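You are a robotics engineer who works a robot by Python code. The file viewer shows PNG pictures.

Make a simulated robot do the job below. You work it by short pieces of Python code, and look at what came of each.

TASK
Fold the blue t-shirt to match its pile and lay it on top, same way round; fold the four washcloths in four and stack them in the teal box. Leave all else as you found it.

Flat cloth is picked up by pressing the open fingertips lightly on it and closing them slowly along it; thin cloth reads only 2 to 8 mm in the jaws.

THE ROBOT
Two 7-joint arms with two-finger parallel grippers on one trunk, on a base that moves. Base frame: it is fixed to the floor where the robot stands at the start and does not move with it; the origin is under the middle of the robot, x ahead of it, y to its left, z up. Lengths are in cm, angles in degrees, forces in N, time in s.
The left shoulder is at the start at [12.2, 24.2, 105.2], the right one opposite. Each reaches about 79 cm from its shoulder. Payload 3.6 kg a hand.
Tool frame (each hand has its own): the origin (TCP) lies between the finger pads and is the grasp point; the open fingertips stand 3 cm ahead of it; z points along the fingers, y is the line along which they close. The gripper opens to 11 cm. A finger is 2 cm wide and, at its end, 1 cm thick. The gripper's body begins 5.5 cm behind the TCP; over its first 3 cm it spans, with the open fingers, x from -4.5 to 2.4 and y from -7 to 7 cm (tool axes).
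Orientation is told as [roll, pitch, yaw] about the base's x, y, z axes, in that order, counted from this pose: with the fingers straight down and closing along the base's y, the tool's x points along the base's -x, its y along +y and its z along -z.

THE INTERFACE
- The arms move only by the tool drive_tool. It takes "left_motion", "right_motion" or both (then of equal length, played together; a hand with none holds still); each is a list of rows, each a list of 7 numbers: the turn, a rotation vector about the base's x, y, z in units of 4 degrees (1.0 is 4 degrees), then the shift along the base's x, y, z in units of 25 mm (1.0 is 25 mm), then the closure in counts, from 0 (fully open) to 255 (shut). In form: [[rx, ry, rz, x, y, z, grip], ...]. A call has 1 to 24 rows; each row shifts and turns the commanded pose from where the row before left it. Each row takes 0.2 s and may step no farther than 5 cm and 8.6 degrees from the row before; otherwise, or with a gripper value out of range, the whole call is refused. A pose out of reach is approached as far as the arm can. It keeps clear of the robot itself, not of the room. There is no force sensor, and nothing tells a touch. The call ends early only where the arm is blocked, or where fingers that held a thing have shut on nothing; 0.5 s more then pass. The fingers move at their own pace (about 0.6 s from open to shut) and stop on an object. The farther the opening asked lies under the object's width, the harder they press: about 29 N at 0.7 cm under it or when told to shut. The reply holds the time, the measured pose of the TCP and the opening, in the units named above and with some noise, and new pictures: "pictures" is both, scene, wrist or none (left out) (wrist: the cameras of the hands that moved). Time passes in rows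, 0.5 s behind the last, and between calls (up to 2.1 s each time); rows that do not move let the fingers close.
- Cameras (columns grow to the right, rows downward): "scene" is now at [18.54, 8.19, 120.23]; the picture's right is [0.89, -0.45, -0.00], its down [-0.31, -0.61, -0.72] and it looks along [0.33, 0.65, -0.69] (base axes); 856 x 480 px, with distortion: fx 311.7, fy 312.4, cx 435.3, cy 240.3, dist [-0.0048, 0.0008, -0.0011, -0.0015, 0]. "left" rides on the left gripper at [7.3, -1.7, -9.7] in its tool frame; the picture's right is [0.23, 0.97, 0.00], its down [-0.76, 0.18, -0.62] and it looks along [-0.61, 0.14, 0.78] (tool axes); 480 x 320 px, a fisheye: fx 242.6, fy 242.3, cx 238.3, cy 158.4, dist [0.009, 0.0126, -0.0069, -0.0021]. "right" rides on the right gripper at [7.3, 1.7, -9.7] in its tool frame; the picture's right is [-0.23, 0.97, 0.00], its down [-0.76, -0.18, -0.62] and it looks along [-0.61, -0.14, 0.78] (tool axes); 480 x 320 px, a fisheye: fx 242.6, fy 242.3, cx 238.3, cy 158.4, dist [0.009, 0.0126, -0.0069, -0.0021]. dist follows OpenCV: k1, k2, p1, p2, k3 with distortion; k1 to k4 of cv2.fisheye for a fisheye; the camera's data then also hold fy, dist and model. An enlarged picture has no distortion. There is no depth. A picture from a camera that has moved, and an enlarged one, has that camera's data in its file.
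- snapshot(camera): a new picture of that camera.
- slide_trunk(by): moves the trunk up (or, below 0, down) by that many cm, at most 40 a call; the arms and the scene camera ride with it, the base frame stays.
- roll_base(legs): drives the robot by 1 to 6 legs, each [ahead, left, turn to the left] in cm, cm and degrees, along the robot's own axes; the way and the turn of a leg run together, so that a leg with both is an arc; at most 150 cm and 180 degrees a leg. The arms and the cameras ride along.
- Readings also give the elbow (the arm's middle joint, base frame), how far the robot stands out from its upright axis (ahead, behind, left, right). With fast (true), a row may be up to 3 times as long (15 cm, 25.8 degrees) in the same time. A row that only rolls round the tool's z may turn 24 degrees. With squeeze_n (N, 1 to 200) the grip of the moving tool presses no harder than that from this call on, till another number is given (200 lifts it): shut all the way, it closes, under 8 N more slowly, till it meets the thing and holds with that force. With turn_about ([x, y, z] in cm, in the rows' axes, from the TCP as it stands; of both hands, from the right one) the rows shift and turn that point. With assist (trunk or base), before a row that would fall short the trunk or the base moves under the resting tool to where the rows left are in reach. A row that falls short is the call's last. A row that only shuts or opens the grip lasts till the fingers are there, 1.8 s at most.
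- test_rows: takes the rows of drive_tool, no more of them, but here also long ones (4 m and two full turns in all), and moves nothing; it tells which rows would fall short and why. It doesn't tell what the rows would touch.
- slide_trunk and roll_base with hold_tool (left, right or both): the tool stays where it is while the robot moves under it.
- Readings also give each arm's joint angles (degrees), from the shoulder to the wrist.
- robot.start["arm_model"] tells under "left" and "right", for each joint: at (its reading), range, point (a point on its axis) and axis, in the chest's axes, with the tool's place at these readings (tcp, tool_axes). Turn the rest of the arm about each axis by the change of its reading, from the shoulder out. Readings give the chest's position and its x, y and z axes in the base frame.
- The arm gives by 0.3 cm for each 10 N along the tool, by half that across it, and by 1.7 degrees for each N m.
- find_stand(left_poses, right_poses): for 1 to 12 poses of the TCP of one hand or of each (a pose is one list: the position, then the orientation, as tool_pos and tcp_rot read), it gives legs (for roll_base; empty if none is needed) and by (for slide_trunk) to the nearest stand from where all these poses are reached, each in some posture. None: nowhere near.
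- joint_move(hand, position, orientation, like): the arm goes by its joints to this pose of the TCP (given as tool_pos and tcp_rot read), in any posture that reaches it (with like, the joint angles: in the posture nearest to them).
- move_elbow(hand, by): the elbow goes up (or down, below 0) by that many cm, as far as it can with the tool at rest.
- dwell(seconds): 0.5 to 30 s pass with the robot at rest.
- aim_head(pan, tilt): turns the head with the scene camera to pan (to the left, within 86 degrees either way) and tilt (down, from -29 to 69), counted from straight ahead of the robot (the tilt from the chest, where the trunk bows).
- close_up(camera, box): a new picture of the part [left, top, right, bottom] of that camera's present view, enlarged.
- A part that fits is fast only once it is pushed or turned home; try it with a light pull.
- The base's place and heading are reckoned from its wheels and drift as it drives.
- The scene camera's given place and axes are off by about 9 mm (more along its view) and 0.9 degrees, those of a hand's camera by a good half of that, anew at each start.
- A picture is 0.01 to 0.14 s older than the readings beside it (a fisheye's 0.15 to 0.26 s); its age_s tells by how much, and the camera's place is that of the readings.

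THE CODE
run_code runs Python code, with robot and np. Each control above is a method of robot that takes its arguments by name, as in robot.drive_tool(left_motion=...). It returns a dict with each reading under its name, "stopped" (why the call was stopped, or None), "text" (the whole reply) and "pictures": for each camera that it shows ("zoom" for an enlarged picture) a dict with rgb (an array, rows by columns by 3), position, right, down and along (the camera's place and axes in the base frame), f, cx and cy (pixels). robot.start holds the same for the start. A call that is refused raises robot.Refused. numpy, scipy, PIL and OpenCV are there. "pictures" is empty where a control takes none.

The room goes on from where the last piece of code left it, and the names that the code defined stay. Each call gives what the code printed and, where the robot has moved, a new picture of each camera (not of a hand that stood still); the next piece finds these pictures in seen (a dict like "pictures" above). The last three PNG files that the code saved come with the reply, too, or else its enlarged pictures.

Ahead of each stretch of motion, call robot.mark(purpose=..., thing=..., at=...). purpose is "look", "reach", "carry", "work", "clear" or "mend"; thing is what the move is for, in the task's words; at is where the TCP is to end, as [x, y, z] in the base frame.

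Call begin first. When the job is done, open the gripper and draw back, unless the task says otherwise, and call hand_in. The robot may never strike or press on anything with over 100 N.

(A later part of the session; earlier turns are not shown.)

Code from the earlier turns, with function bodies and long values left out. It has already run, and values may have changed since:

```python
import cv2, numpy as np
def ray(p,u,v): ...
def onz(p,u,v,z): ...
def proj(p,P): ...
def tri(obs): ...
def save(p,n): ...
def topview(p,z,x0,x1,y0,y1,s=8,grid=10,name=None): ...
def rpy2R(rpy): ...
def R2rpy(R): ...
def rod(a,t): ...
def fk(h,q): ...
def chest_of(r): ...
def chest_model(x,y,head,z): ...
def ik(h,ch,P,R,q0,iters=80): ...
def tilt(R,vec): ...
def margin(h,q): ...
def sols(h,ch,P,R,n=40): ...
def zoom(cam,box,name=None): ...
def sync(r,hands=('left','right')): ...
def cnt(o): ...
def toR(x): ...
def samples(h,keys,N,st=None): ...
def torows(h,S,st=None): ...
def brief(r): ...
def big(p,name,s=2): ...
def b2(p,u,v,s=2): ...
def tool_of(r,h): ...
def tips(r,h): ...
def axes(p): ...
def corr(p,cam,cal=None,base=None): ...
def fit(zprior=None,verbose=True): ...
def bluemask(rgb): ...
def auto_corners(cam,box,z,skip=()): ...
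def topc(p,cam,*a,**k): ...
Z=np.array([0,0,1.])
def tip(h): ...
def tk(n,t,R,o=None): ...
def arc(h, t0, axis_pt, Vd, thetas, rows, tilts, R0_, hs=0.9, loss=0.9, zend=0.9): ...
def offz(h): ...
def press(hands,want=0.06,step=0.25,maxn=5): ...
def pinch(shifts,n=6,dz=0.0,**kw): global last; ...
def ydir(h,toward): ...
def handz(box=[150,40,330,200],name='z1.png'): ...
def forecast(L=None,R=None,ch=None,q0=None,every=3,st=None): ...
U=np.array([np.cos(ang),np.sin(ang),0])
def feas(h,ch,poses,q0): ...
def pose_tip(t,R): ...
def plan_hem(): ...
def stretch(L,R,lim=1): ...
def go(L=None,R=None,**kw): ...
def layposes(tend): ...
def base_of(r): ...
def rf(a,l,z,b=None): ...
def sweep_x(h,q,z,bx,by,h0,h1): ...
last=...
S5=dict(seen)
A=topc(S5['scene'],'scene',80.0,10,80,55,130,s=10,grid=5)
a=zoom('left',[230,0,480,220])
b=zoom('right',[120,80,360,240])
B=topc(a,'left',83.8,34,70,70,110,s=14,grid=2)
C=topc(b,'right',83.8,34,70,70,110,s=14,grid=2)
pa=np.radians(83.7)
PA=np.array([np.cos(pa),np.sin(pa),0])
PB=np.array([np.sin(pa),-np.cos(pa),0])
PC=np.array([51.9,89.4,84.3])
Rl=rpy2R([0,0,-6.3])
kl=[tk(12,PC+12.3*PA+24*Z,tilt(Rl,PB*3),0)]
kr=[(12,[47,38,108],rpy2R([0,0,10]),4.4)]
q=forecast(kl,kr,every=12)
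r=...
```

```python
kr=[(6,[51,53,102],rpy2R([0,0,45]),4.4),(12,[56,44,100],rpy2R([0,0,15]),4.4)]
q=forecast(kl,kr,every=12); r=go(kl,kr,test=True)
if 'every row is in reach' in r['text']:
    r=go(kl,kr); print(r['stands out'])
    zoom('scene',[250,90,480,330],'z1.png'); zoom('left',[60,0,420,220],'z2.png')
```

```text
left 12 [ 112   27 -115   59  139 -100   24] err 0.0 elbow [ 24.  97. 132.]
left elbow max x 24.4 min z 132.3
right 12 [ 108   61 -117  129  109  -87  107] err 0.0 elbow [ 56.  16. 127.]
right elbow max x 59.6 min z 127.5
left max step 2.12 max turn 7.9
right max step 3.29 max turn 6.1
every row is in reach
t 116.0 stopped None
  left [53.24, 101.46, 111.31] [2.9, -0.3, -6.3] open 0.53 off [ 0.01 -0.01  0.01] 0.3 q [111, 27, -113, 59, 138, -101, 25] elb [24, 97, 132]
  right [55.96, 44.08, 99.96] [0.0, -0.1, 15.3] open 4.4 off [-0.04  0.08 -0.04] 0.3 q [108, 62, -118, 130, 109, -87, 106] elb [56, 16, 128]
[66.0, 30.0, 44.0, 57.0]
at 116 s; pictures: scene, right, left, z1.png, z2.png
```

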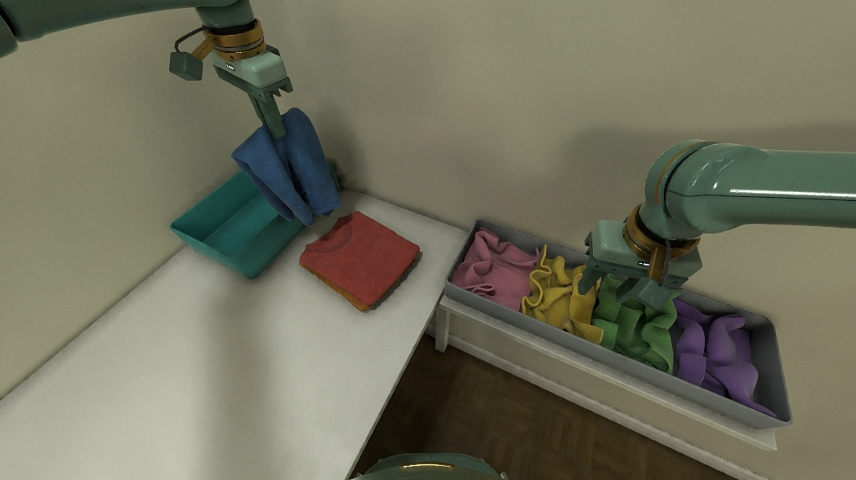

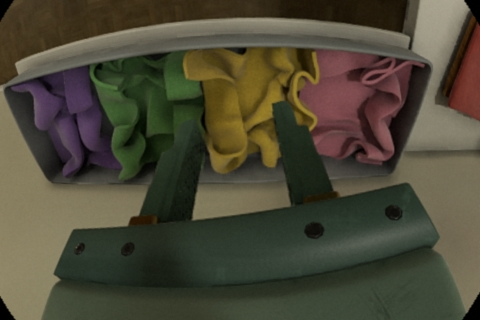

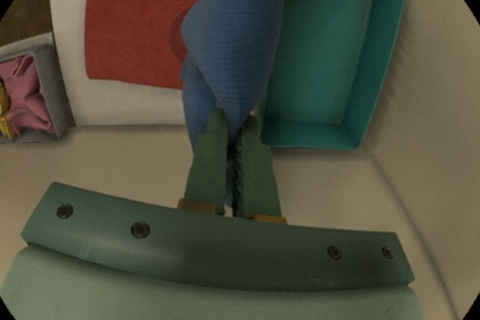

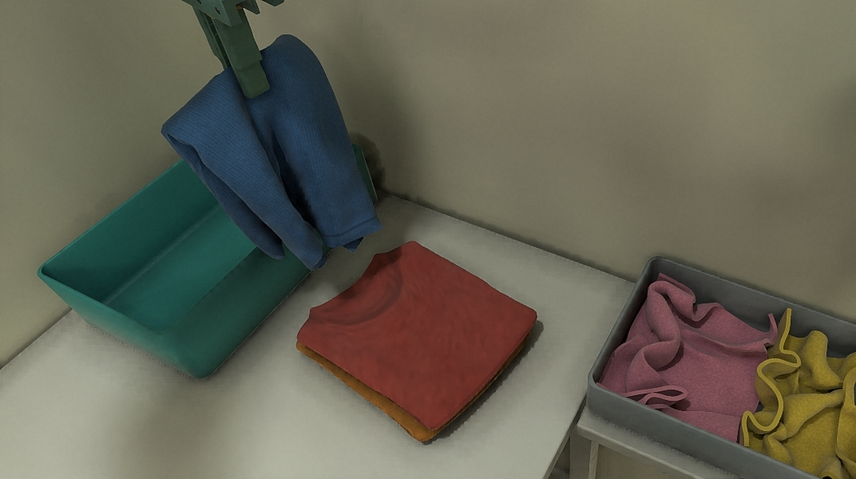

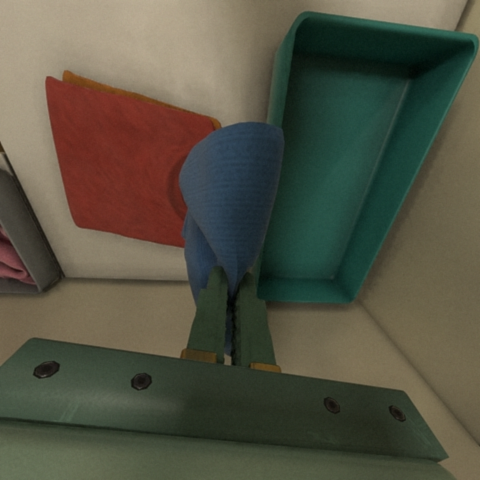

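```python
def lp(n,a,h,tl,o=0,b=0): return tk(n,PC+a*PA+h*Z+b*PB,tilt(Rl,PB*tl),o)
kl=[lp(3,11.0,21.0,4),lp(5,8,18,7),lp(8,3,13,13),lp(11,-2,8,20),lp(14,-6,4.2,26),lp(17,-8.4,2.0,30)]
q=forecast(kl,None,every=17); r=go(kl,None,test=True)
if 'every row is in reach' in r['text']:
    r=go(kl,None)
    p=zoom('scene',[250,140,480,330],'z1.png'); a=zoom('left',[60,0,440,240],'z2.png')
```

```text
left 17 [  98   -3 -133   83  102  -85   82] err 0.0 elbow [ 34.  85. 124.]
left elbow max x 34.2 min z 124.4
left max step 2.53 max turn 2.4
every row is in reach
t 120.7 stopped None
  left [50.78, 79.58, 88.82] [30.1, 0.0, -6.2] open 0.53 off [-0.03  0.02 -0.08] 0.1 q [93, 1, -127, 83, 100, -92, 83] elb [33, 87, 122]
  right [55.95, 44.08, 99.96] [0.0, -0.1, 15.3] open 4.4 off [-0.05  0.08 -0.04] 0.3 q [108, 62, -118, 130, 109, -87, 106] elb [56, 16, 128]
at 121 s; pictures: scene, left, z1.png, z2.png
```

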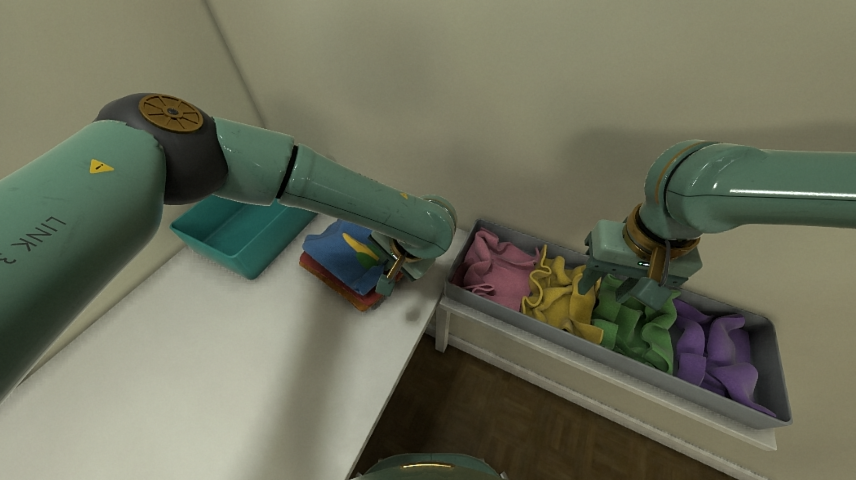

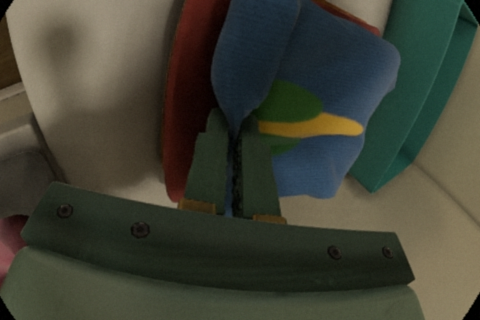

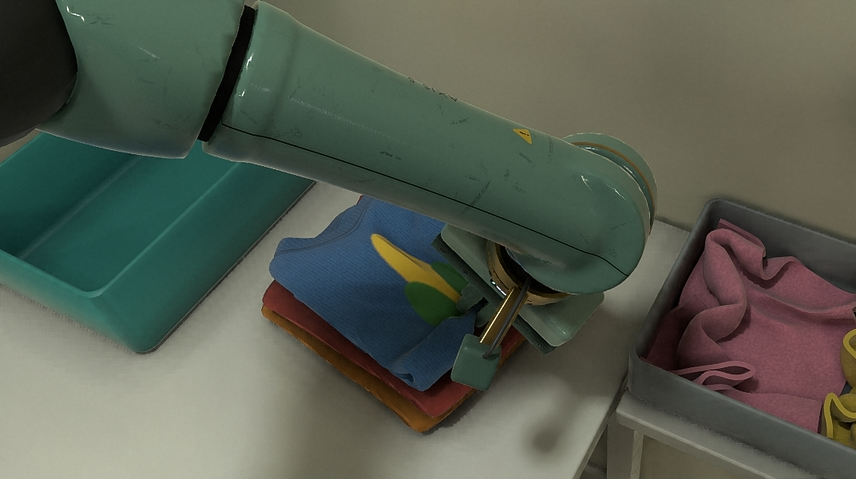

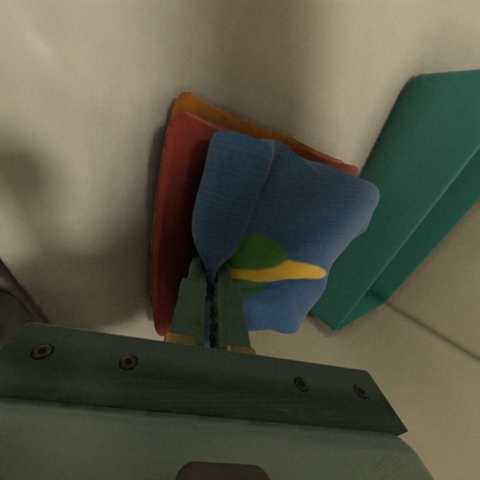

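```python
pc=corr(p,'scene'); ac=corr(a,'left')
print('blue left shoulder',tri([(pc,273,260),(ac,377,192)]))
print('blue near left',tri([(pc,425,390),(ac,216,132)]))
print('red near left',tri([(pc,433,417),(ac,184,112)]))
print('red far left',tri([(pc,266,293),(ac,358,168)]))
A=topview(pc,86,36,68,72,108,s=15,grid=2); B=topview(ac,86,36,68,72,108,s=15,grid=2); save(np.hstack([A,B]),'t1.png')
```

```text
blue left shoulder (array([46.09, 98.79, 86.3 ]), [0.44, 0.44])
blue near left (array([43.2 , 81.17, 85.03]), [0.01, 0.01])
red near left (array([42.57, 80.58, 82.11]), [0.0, 0.0])
red far left (array([44.57, 99.5 , 83.04]), [0.34, 0.34])
at 121 s; pictures: t1.png
```

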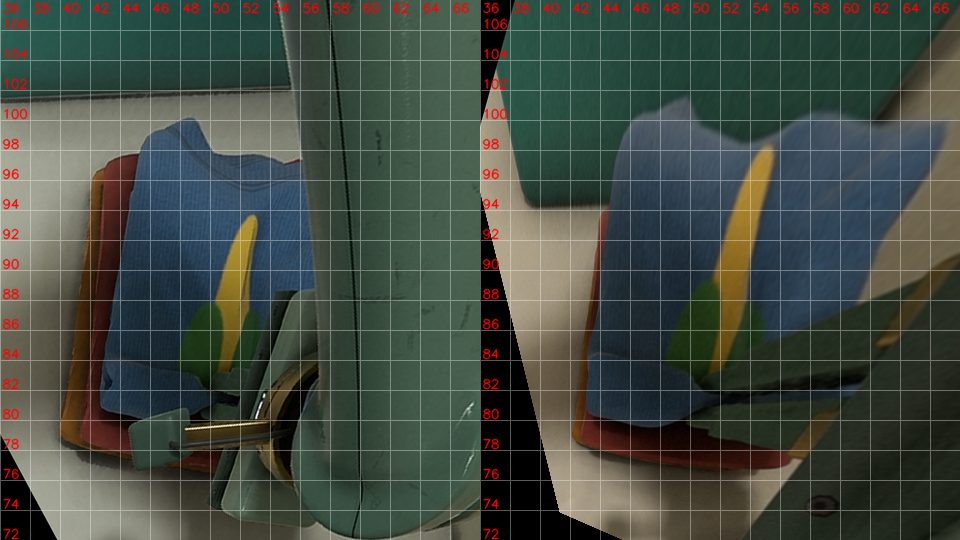

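```python
robot.mark(purpose='clear',thing='folded blue t-shirt',at=[38,74,102])
kl=[lp(2,-9.0,1.0,30,0,-0.4),lp(5,-9.6,1.0,30,3.2,-0.4),lp(8,-12.2,2.2,27,3.2,-0.4),lp(11,-13.5,7,20,3.5,-2),tk(18,[36,82,101],tilt(rpy2R([0,0,-20]),PB*0),4.0)]
q=forecast(kl,None,every=18); r=go(kl,None,test=True)
if 'every row is in reach' in r['text']:
    r=go(kl,None)
    p=zoom('scene',[280,170,440,325],'z1.png'); a=zoom('left',[130,20,440,240],'z2.png')
```

```text
left 18 [ 111   44 -112  127  118  -89   58] err 0.0 elbow [ 17. 102. 131.]
left elbow max x 33.9 min z 121.7
left max step 3.31 max turn 4.0
every row is in reach
t 125.2 stopped None
  left [36.04, 81.96, 103.99] [0.1, -0.1, -19.9] open 4.06 off [ 0.04 -0.04 -0.01] 0.2 q [111, 44, -112, 127, 118, -88, 58] elb [17, 102, 131]
  right [55.95, 44.07, 99.97] [0.0, -0.1, 15.3] open 4.4 off [-0.05  0.07 -0.03] 0.3 q [108, 62, -118, 130, 109, -87, 106] elb [56, 16, 128]
at 125 s; pictures: scene, left, z1.png, z2.png
```

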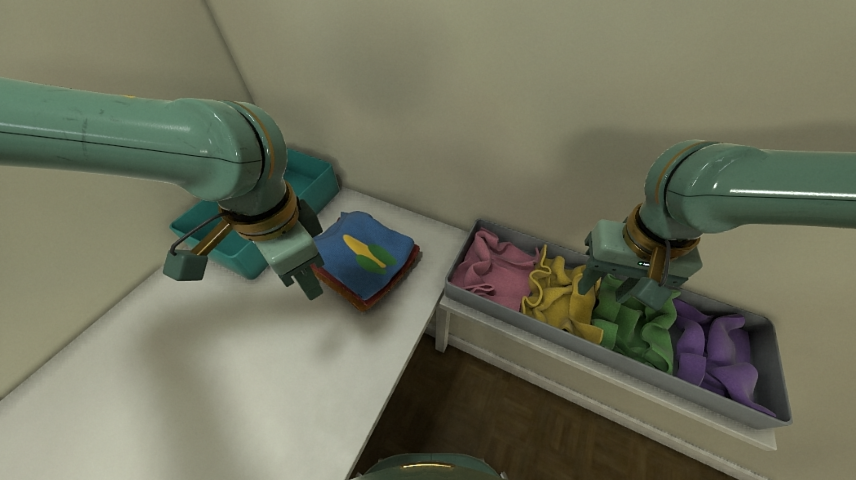

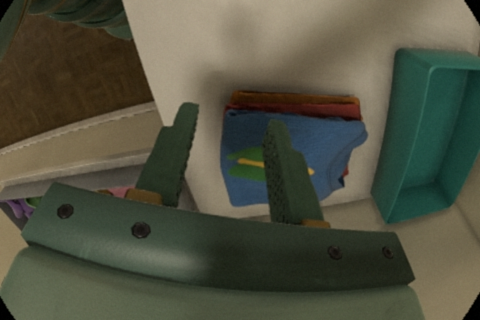

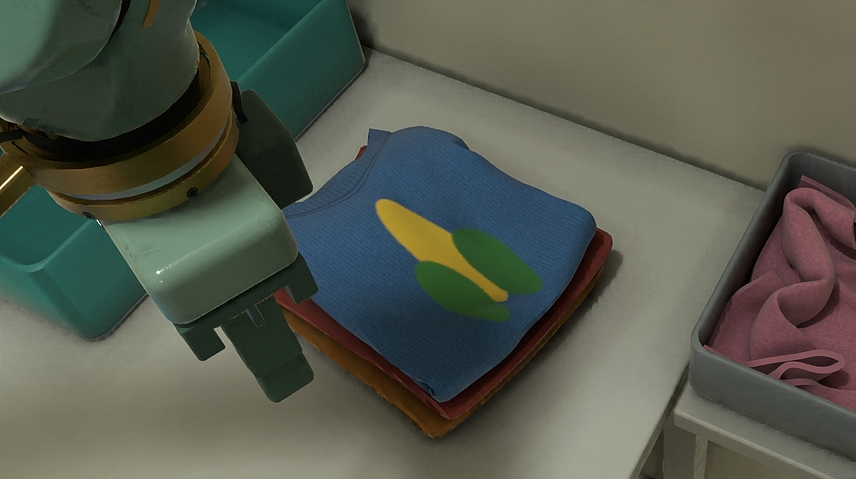

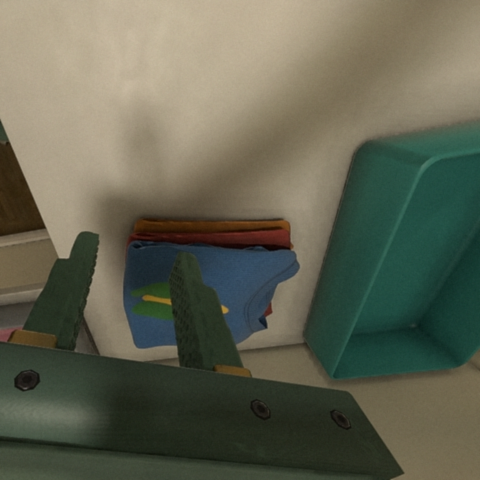

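```python
S6=dict(seen); S6['right']=robot.snapshot(camera='right')['pictures']['right']
zp=zoom('scene',[440,215,620,350],'z1.png'); 
rp=zoom('right',[290,30,440,180]); big(rp,'z2.png')
ry=zoom('right',[170,30,330,190]); big(ry,'z3.png')
```

```text
at 125 s; pictures: z1.png, z2.png, z3.png
```

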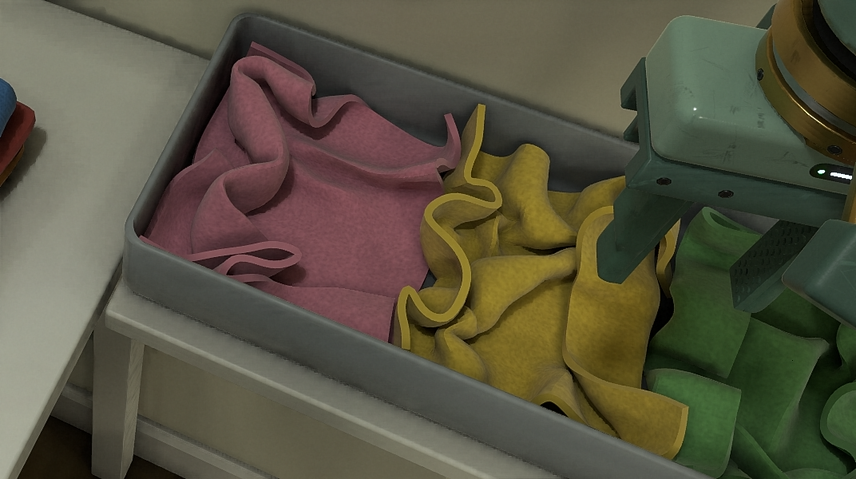

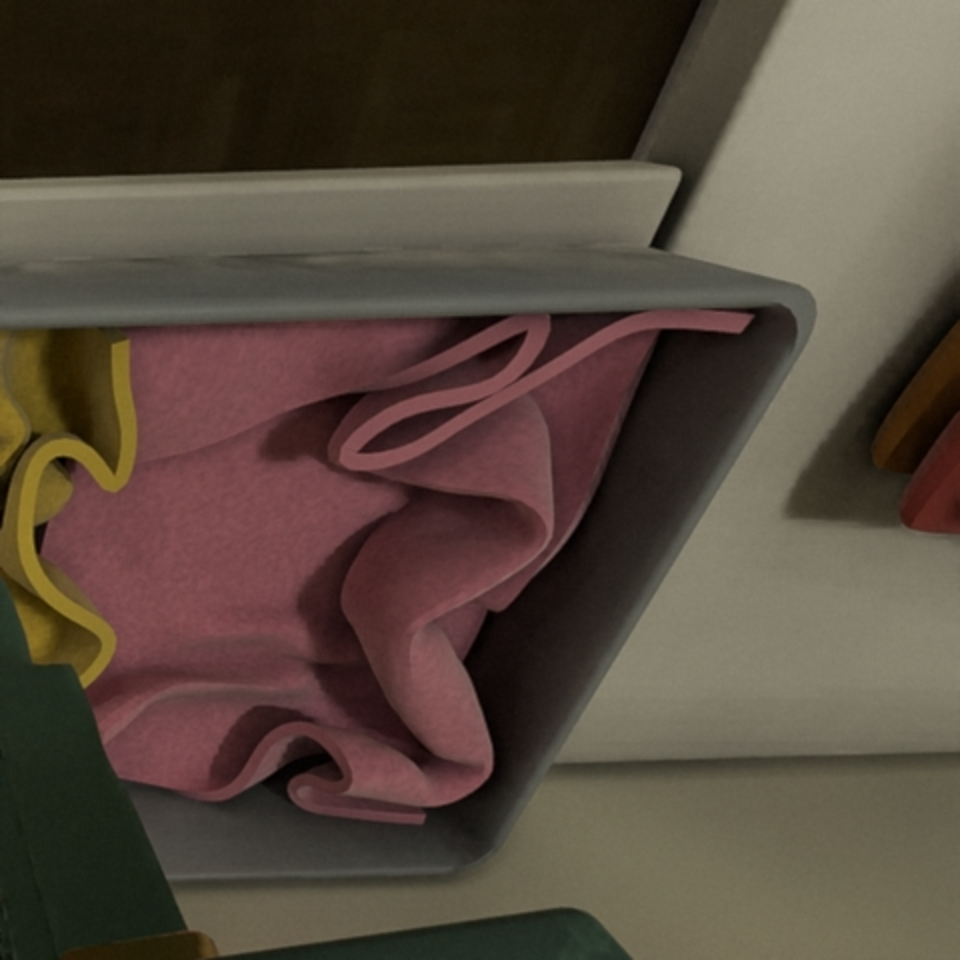

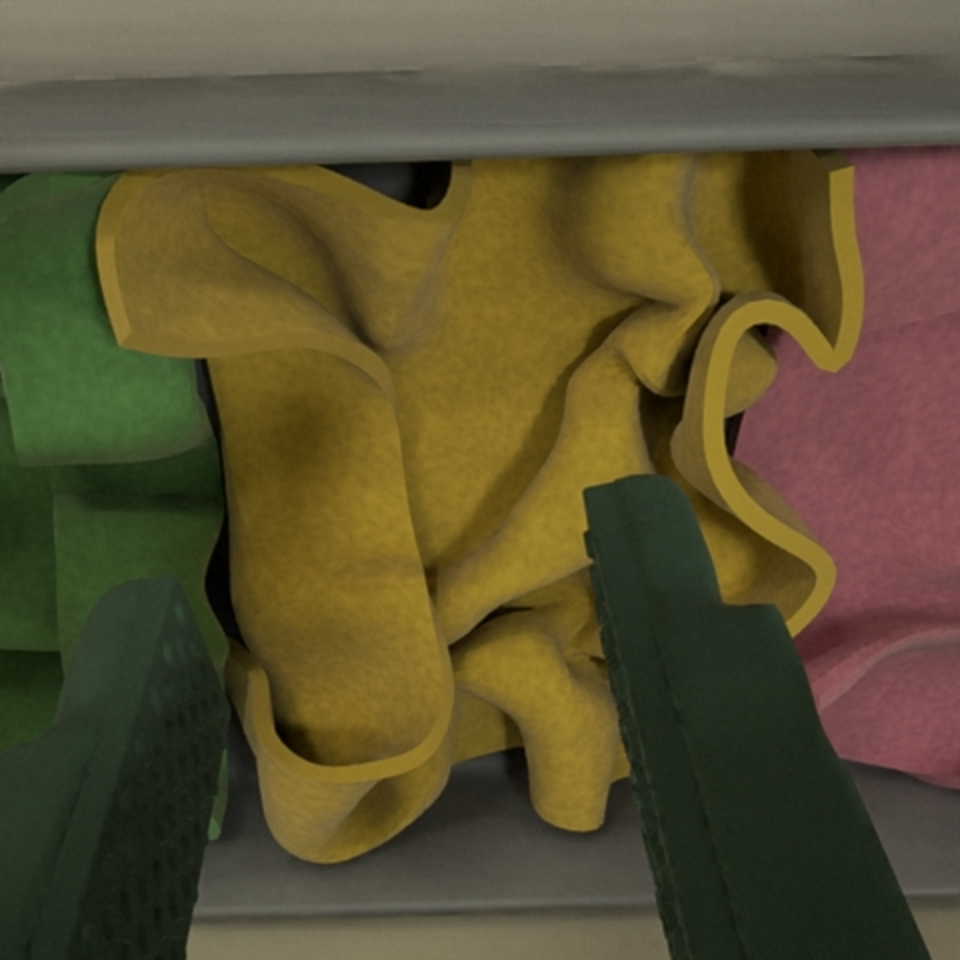

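```python
zg=zoom('scene',[580,270,800,440],'z1.png'); 
rg_=zoom('right',[0,40,210,200]); big(rg_,'z2.png')
A=topc(S6['scene'],'scene',86,46,76,2,74,s=12,grid=5); B=topc(S6['right'],'right',86,46,76,2,74,s=12,grid=5); save(np.hstack([A,B]),'t1.png')
```

```text
at 125 s; pictures: z1.png, z2.png, t1.png
```

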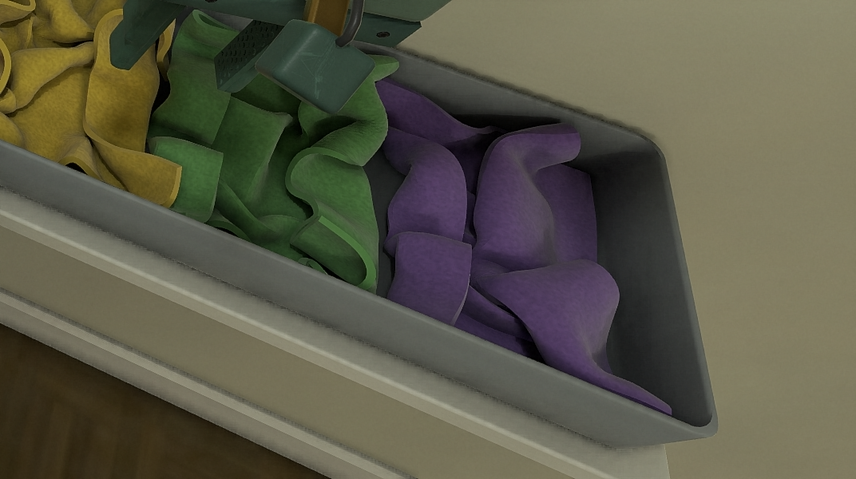

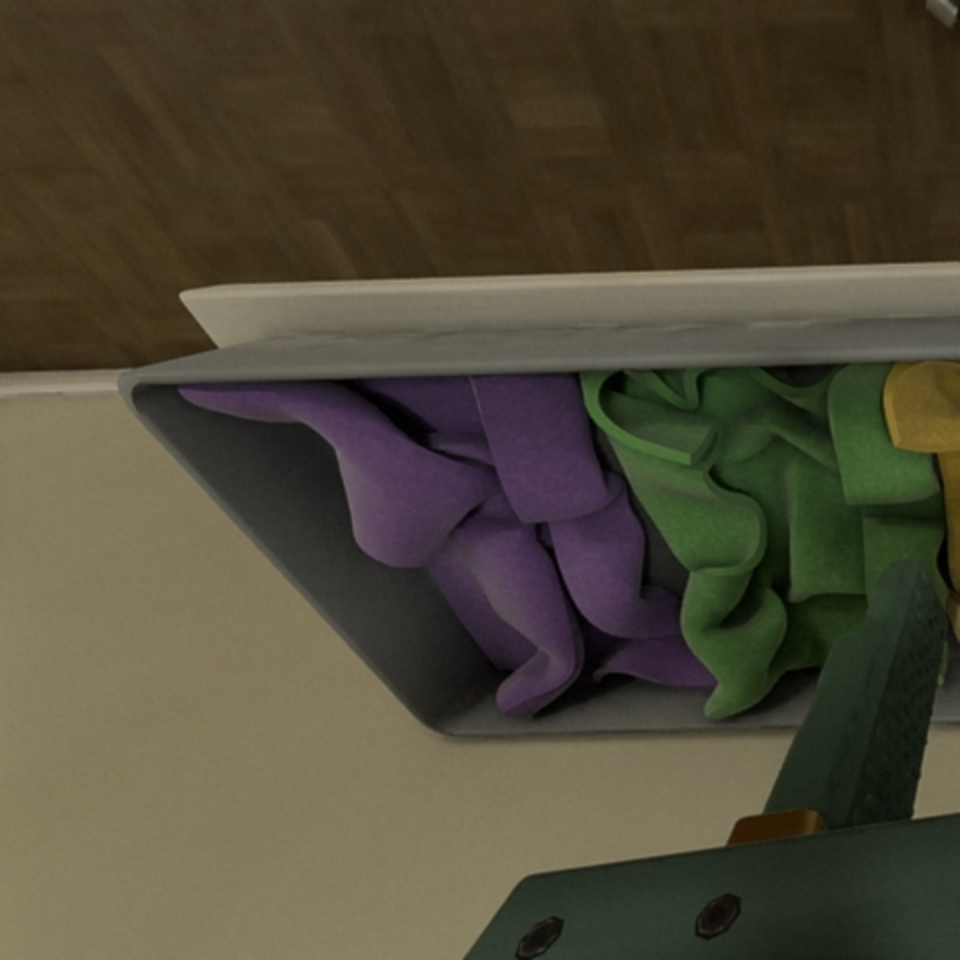

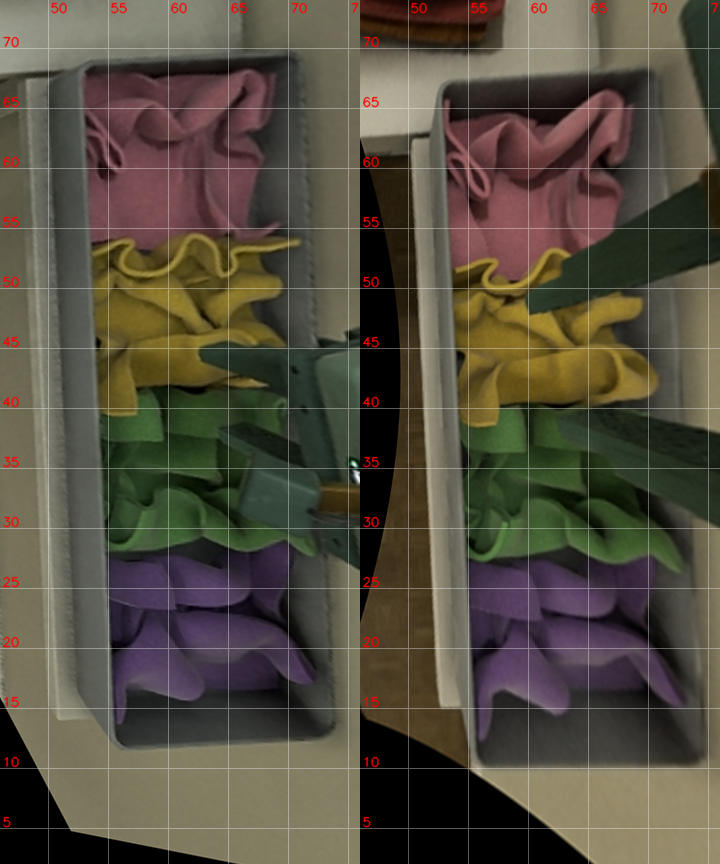

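```python
def overlay(p,cam,pts,name=None,s=1,col=(255,0,0),im=None):
    im=cv2.resize(p['rgb'],None,fx=s,fy=s,interpolation=cv2.INTER_CUBIC) if im is None else im
    for u,v in proj(corr(p,cam),pts): cv2.circle(im,(int(round((u+.5)*s-.5)),int(round((v+.5)*s-.5))),2,col,-1)
    if name: save(im,name)
    return im
def tips2(r,h,gap=0.14):
    p,R=tool_of(r,h); o=r[h+'_opening']/2+gap
    return np.array([p+R@np.array([x,y*(o+w),3]) for y in (-1,1) for x in (1,-1) for w in (0,1)])
zA=zoom('scene',[565,250,665,320]); overlay(zA,'scene',tips2(last,'right'),'z1.png')
zB=zoom('scene',[265,245,355,315]); overlay(zB,'scene',tips2(last,'left'),'z2.png')
overlay(ry,'right',tips2(last,'right'),'z3.png',2)
zpc=corr(zp,'scene'); ryc=corr(ry,'right'); rpc=corr(rp,'right')
for n,o in dict(y_kink=[(zpc,408,289),b2(ryc,835,366)],y_corner2=[(zpc,686,407),b2(ryc,122,346)],p_corner=[(zpc,141,238),b2(rpc,752,322)],p_far=[(zpc,252,44),b2(rpc,424,818)],p_loop=[(zpc,300,253),b2(rpc,342,460)],bin=[(zpc,129,226),b2(rpc,808,296)]).items(): print(n,*tri(o))
```

```text
y_kink [58.96 53.59 82.52] [0.1, 0.1]
y_corner2 [58.13 38.73 84.47] [0.32, 0.32]
p_corner [53.89 68.06 83.86] [0.2, 0.2]
p_far [71.58 68.59 82.44] [0.01, 0.01]
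p_loop [57.95 59.8  82.81] [0.18, 0.18]
bin [53.47 68.66 84.59] [0.59, 0.59]
at 125 s; pictures: z1.png, z2.png, z3.png
```

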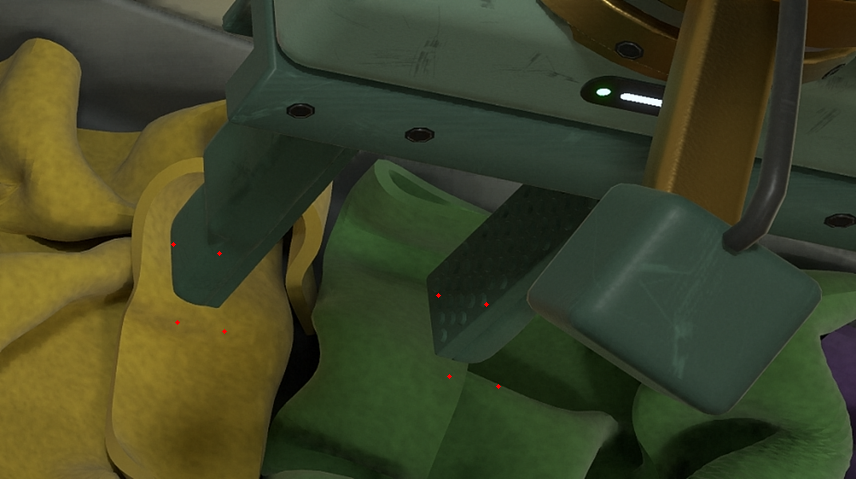

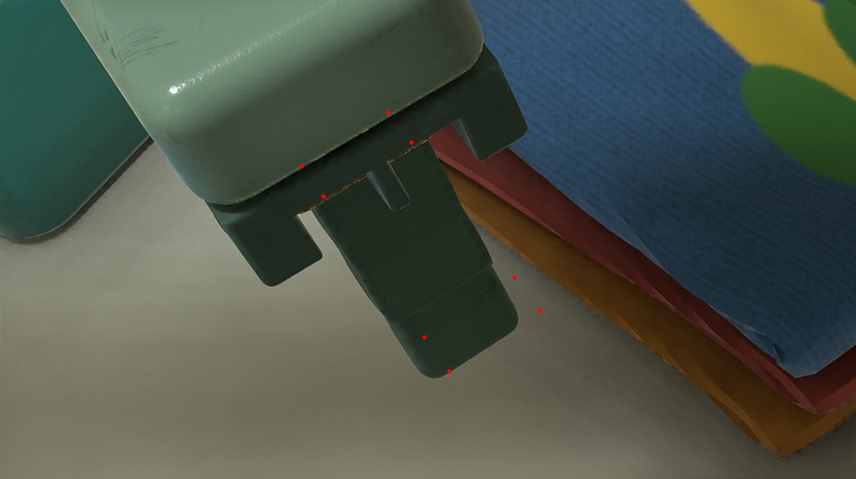

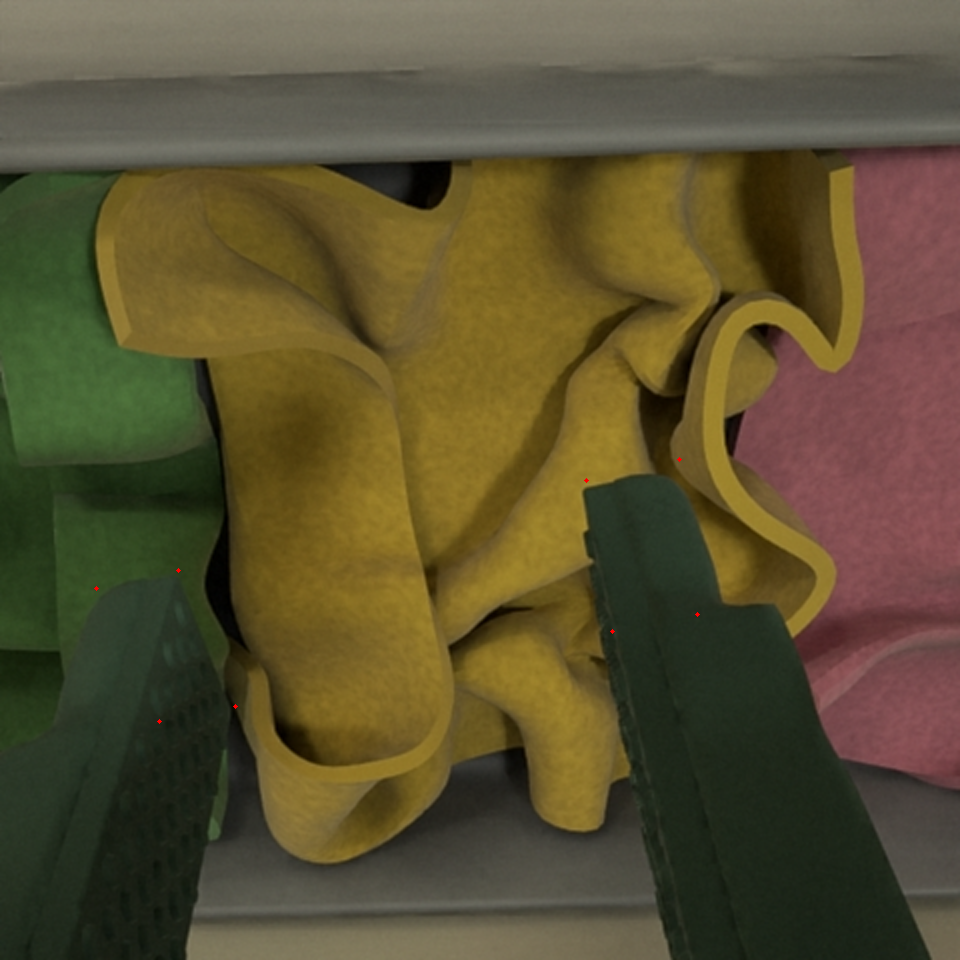

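```python
print(tri([(zpc,403,344),b2(ryc,841,205)]), onz(*b2(ryc,842,168),82.5))
print('front rim',tri([(zpc,129,226),b2(rpc,808,296)]),onz(*b2(ryc,842,140),85),onz(zpc,403,352,85),onz(zpc,403,352,86),onz(*b2(ryc,842,140),86))
robot.mark(purpose='reach',thing='yellow washcloth, corner',at=[56.6,53.3,83.5])
kr=[tk(7,[56.8,53.3,86.5],[0,0,3],2.8)]
forecast(None,kr,every=7); r=go(None,kr)
r2=zoom('right',[150,20,330,180]); big(r2,'z2.png'); zp2=zoom('scene',[470,240,600,345],'z1.png')
```

```text
(array([55.52, 52.78, 82.8 ]), [0.05, 0.05]) [54.86 52.7  82.5 ]
front rim (array([53.47, 68.66, 84.59]), [0.59, 0.59]) [53.77 51.78 85.  ] [53.94 52.79 85.  ] [53.41 52.84 86.  ] [53.54 51.46 86.  ]
right 7 [  92   39 -118  109   97  -74  120] err 0.0 elbow [ 60.  28. 122.]
right elbow max x 59.6 min z 122.2
t 127.8 stopped None
  left [36.06, 81.97, 103.97] [0.1, -0.1, -19.8] open 4.06 off [ 0.06 -0.03 -0.03] 0.2 q [111, 44, -112, 127, 118, -88, 59] elb [17, 102, 131]
  right [56.74, 53.32, 89.51] [-0.2, 0.2, 2.9] open 2.7 off [-0.06  0.02  0.01] 0.3 q [92, 39, -117, 109, 97, -75, 121] elb [60, 28, 122]
at 128 s; pictures: scene, right, z2.png, z1.png
```

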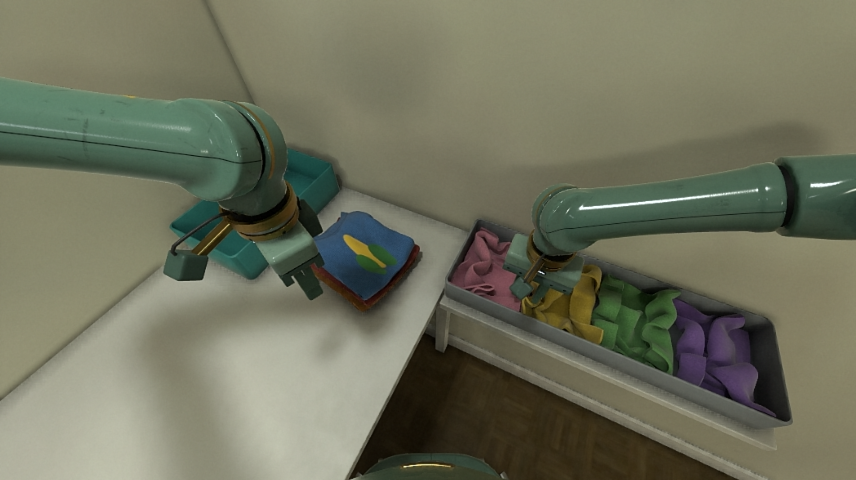

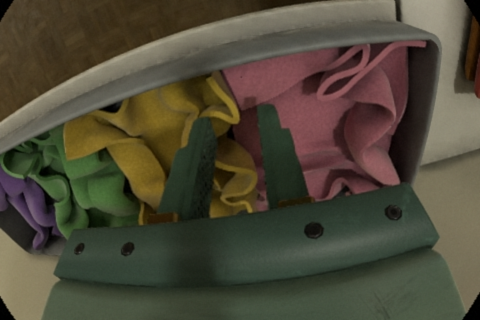

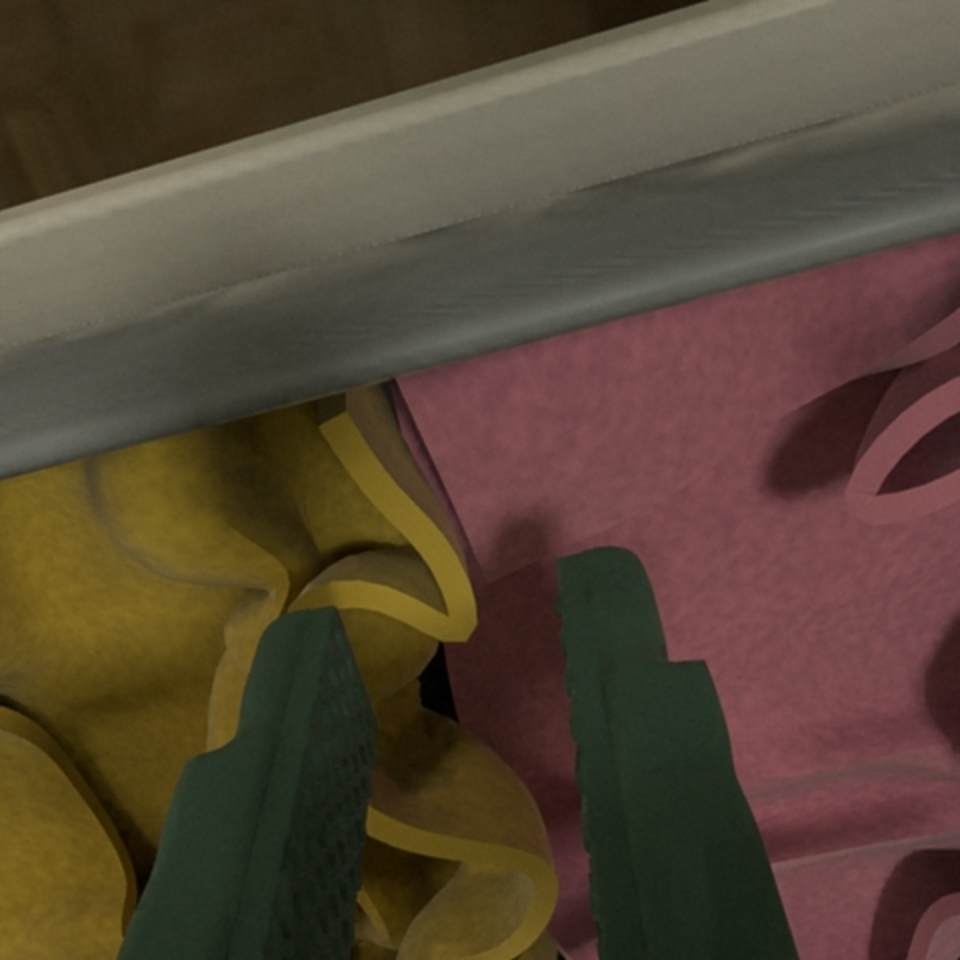

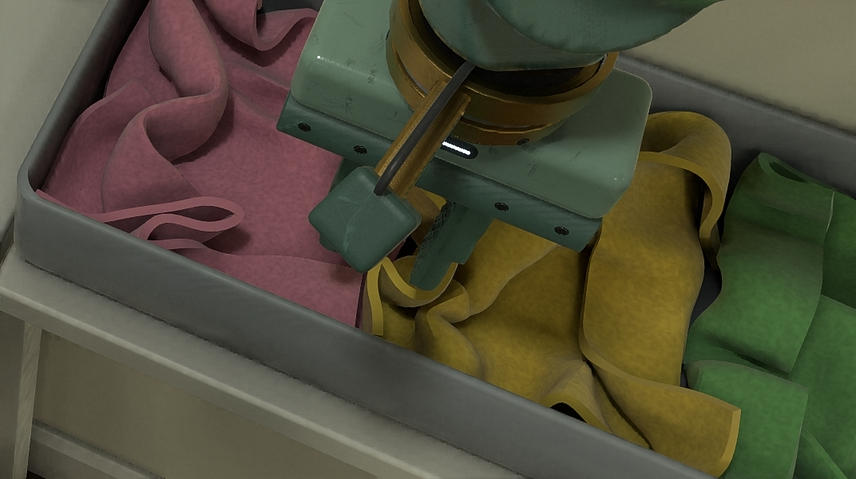

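```python
r2c=corr(r2,'right'); zp2c=corr(zp2,'scene')
print('corner',tri([b2(ryc,842,168),b2(r2c,331,421)]))
print('kink',tri([b2(ryc,835,366),b2(r2c,462,636),(zpc,408,289)]))
print('pink crease end',tri([b2(ryc,864,325),b2(r2c,485,583)]), tri([b2(rpc,135,462),b2(r2c,485,583)]))
print('pink shadow tip',tri([b2(rpc,258,440),b2(r2c,765,478)]))
print('yellow fold in',tri([b2(ryc,718,292),b2(r2c,285,590)]))
```

```text
corner (array([54.24, 51.99, 84.63]), [0.08, 0.08])
kink (array([58.42, 53.24, 83.57]), [0.08, 0.35, 0.42])
pink crease end (array([57.47, 53.47, 83.71]), [0.04, 0.04]) (array([57.59, 53.47, 83.59]), [0.09, 0.09])
pink shadow tip (array([58.24, 58.46, 80.07]), [0.02, 0.02])
yellow fold in (array([56.88, 50.36, 83.84]), [0.01, 0.01])
at 128 s; pictures: none, as the robot has not moved
```

```python
r=go(None,[tk(4,[56.0,52.35,84.0],[0,0,14],2.0)])
r3=zoom('right',[150,20,330,180]); big(r3,'z2.png')
```

```text
t 129.2 stopped None
  left [36.05, 81.97, 103.98] [0.1, -0.1, -19.8] open 4.06 off [ 0.05 -0.03 -0.02] 0.2 q [111, 44, -112, 127, 118, -88, 59] elb [17, 102, 131]
  right [55.99, 52.33, 87.04] [-0.1, 0.2, 14.1] open 1.9 off [-0.01 -0.02  0.04] 0.2 q [88, 40, -118, 109, 92, -73, 110] elb [59, 28, 120]
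at 129 s; pictures: scene, right, z2.png
```

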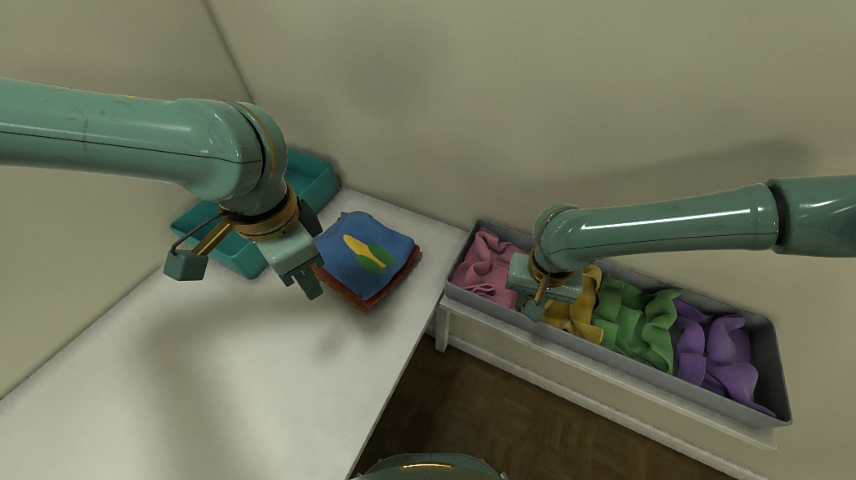

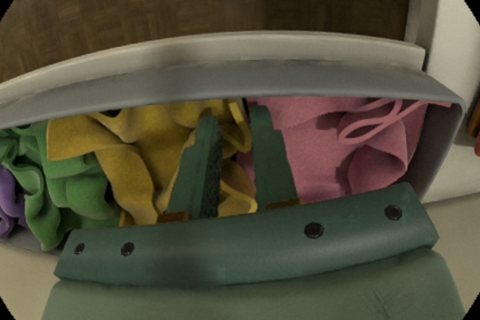

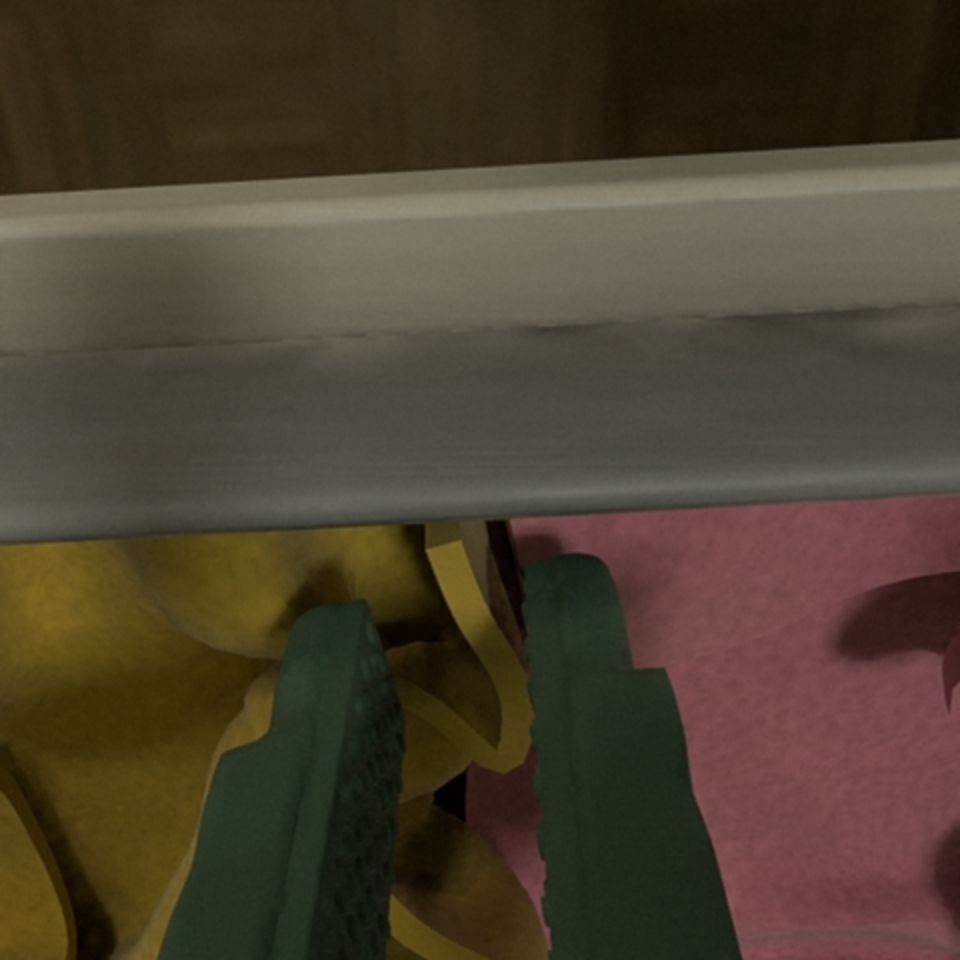

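```python
r3c=corr(r3,'right')
c_,e_=tri([b2(ryc,842,168),b2(r2c,331,421),b2(r3c,444,543)]); print('corner',c_,e_)
k_,e_=tri([b2(ryc,835,366),b2(r2c,462,636),b2(r3c,506,768),(zpc,408,289)]); print('kink',k_,e_)
print('pink',tri([b2(ryc,864,325),b2(r2c,485,583)]), tri([b2(r2c,520,512),b2(r3c,535,533)]))
```

```text
corner [54.25 52.03 84.58] [0.08, 0.1, 0.07]
kink [58.39 53.16 83.65] [0.03, 0.26, 0.22, 0.51]
pink (array([57.47, 53.47, 83.71]), [0.04, 0.04]) (array([60.85, 53.73, 72.69]), [0.71, 0.71])
at 129 s; pictures: none, as the robot has not moved
```

```python
r=go(None,[tk(3,[55.8,52.3,82.3],[0,0,14],2.0)],quiet=True)
r=pinch({'right':np.array([-0.1,0.45,0])},n=2)
zoom('right',[150,20,330,180],'z1.png')
if 0.05<r['right_opening']<0.7:
    robot.mark(purpose='carry',thing='yellow washcloth to the table',at=[12,88,127])
    r=go(None,[tk(7,[56.5,52,97],[0,0,25],0)])
    zoom('right',[120,0,380,220],'z2.png'); zoom('scene',[450,200,680,380],'z3.png')
```

```text
t 130.9 stopped None
  left [36.05, 81.97, 103.98] [0.1, -0.1, -19.8] open 4.06 off [ 0.05 -0.03 -0.02] 0.2 q [111, 44, -112, 127, 118, -88, 59] elb [17, 102, 131]
  right [55.65, 52.7, 85.32] [-0.2, 0.2, 14.0] open 0.27 off [-0.05 -0.05  0.02] 0.3 q [86, 38, -118, 107, 90, -71, 110] elb [59, 28, 119]
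t 132.7 stopped None
  left [36.06, 81.98, 103.97] [0.1, -0.1, -19.8] open 4.06 off [ 0.06 -0.02 -0.03] 0.2 q [111, 44, -112, 127, 118, -88, 59] elb [17, 102, 131]
  right [56.46, 51.97, 100.02] [0.0, -0.1, 25.1] open 0.27 off [-0.04 -0.03  0.02] 0.1 q [105, 46, -114, 120, 112, -86, 102] elb [59, 24, 128]
at 133 s; pictures: scene, right, z1.png, z2.png, z3.png
```

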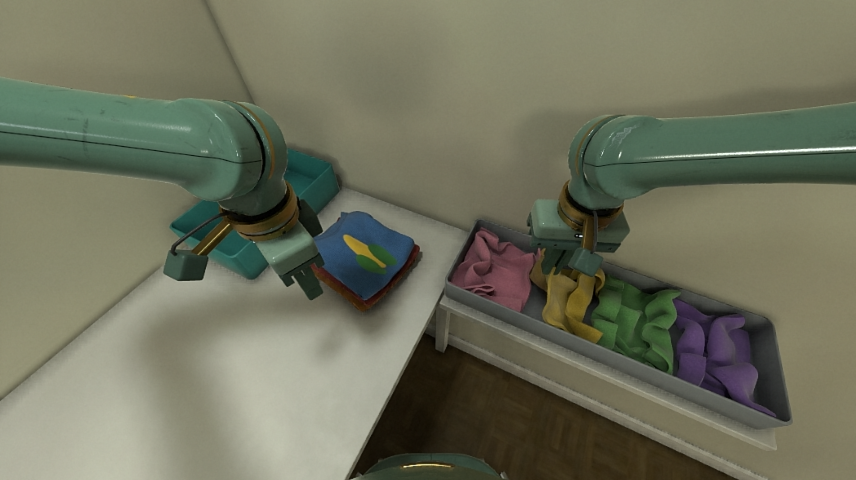

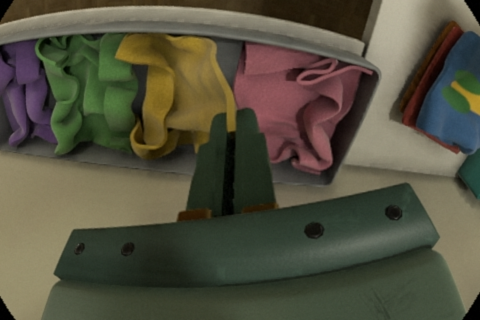

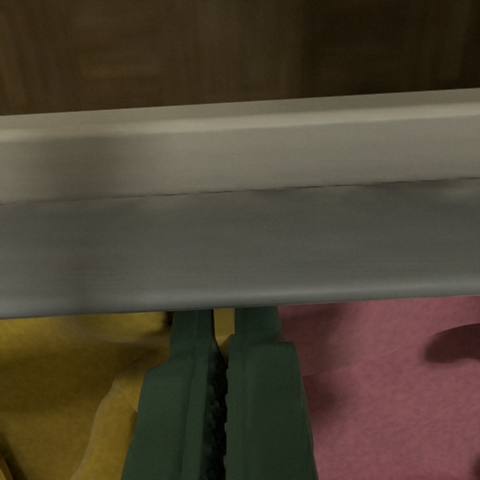

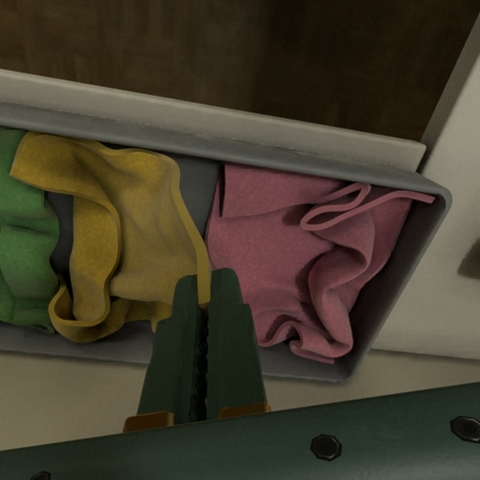

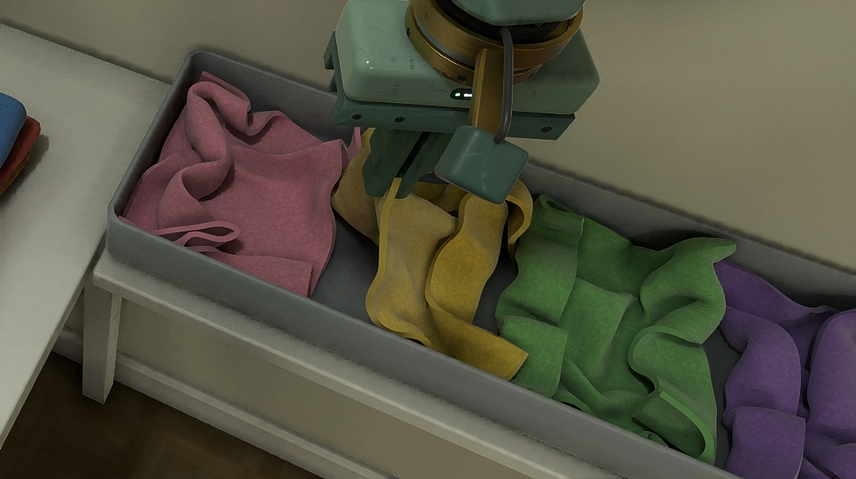

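```python
def rR(yaw_rel,tf=0,tl=0,b=None):
    # orientation in the robot's frame: yaw_rel, then fingers leaning forward by tf and to the left by tl
    b=base_of(last) if b is None else b; h=np.radians(b[2]); F_=np.array([np.cos(h),np.sin(h),0]); L_=np.array([-np.sin(h),np.cos(h),0])
    return tilt(tilt(rpy2R([0,0,b[2]+yaw_rel]),F_*tl),-L_*tf)
kr=[tk(5,[57,52,113],[0,0,55],0),tk(8,[55.5,55,122],[0,0,80],0),tk(14,rf(39,-2,123),rR(90),0)]
kl=[tk(14,rf(38,23,105),rR(-90,0,-45),3.0)]
print(kl[0][2][:,2]); q=forecast(kl,kr,every=7); r=go(kl,kr,test=True); print(sweep_x('right',q['right'],125.4,12.1,49.7,29,92))
```

```text
[ 0.34 -0.62 -0.71]
left 7 [ 101   68 -101  130  116  -74   11] err 0.0 elbow [  4. 105. 126.]
left 14 [ 92  79 -96 118 144 -68 -47] err 0.0 elbow [ -2. 104. 124.]
left elbow max x 15.8 min z 124.5
right 7 [ 129   42 -100  109  156 -115   62] err 0.0 elbow [ 56.  25. 139.]
right 14 [ 123   15  -86   95  159 -122   34] err 0.0 elbow [ 55.  39. 140.]
right elbow max x 59.0 min z 128.5
left max step 0.91 max turn 5.0
right max step 3.96 max turn 7.9
every row is in reach
63.52697446653662
at 133 s; pictures: scene
```

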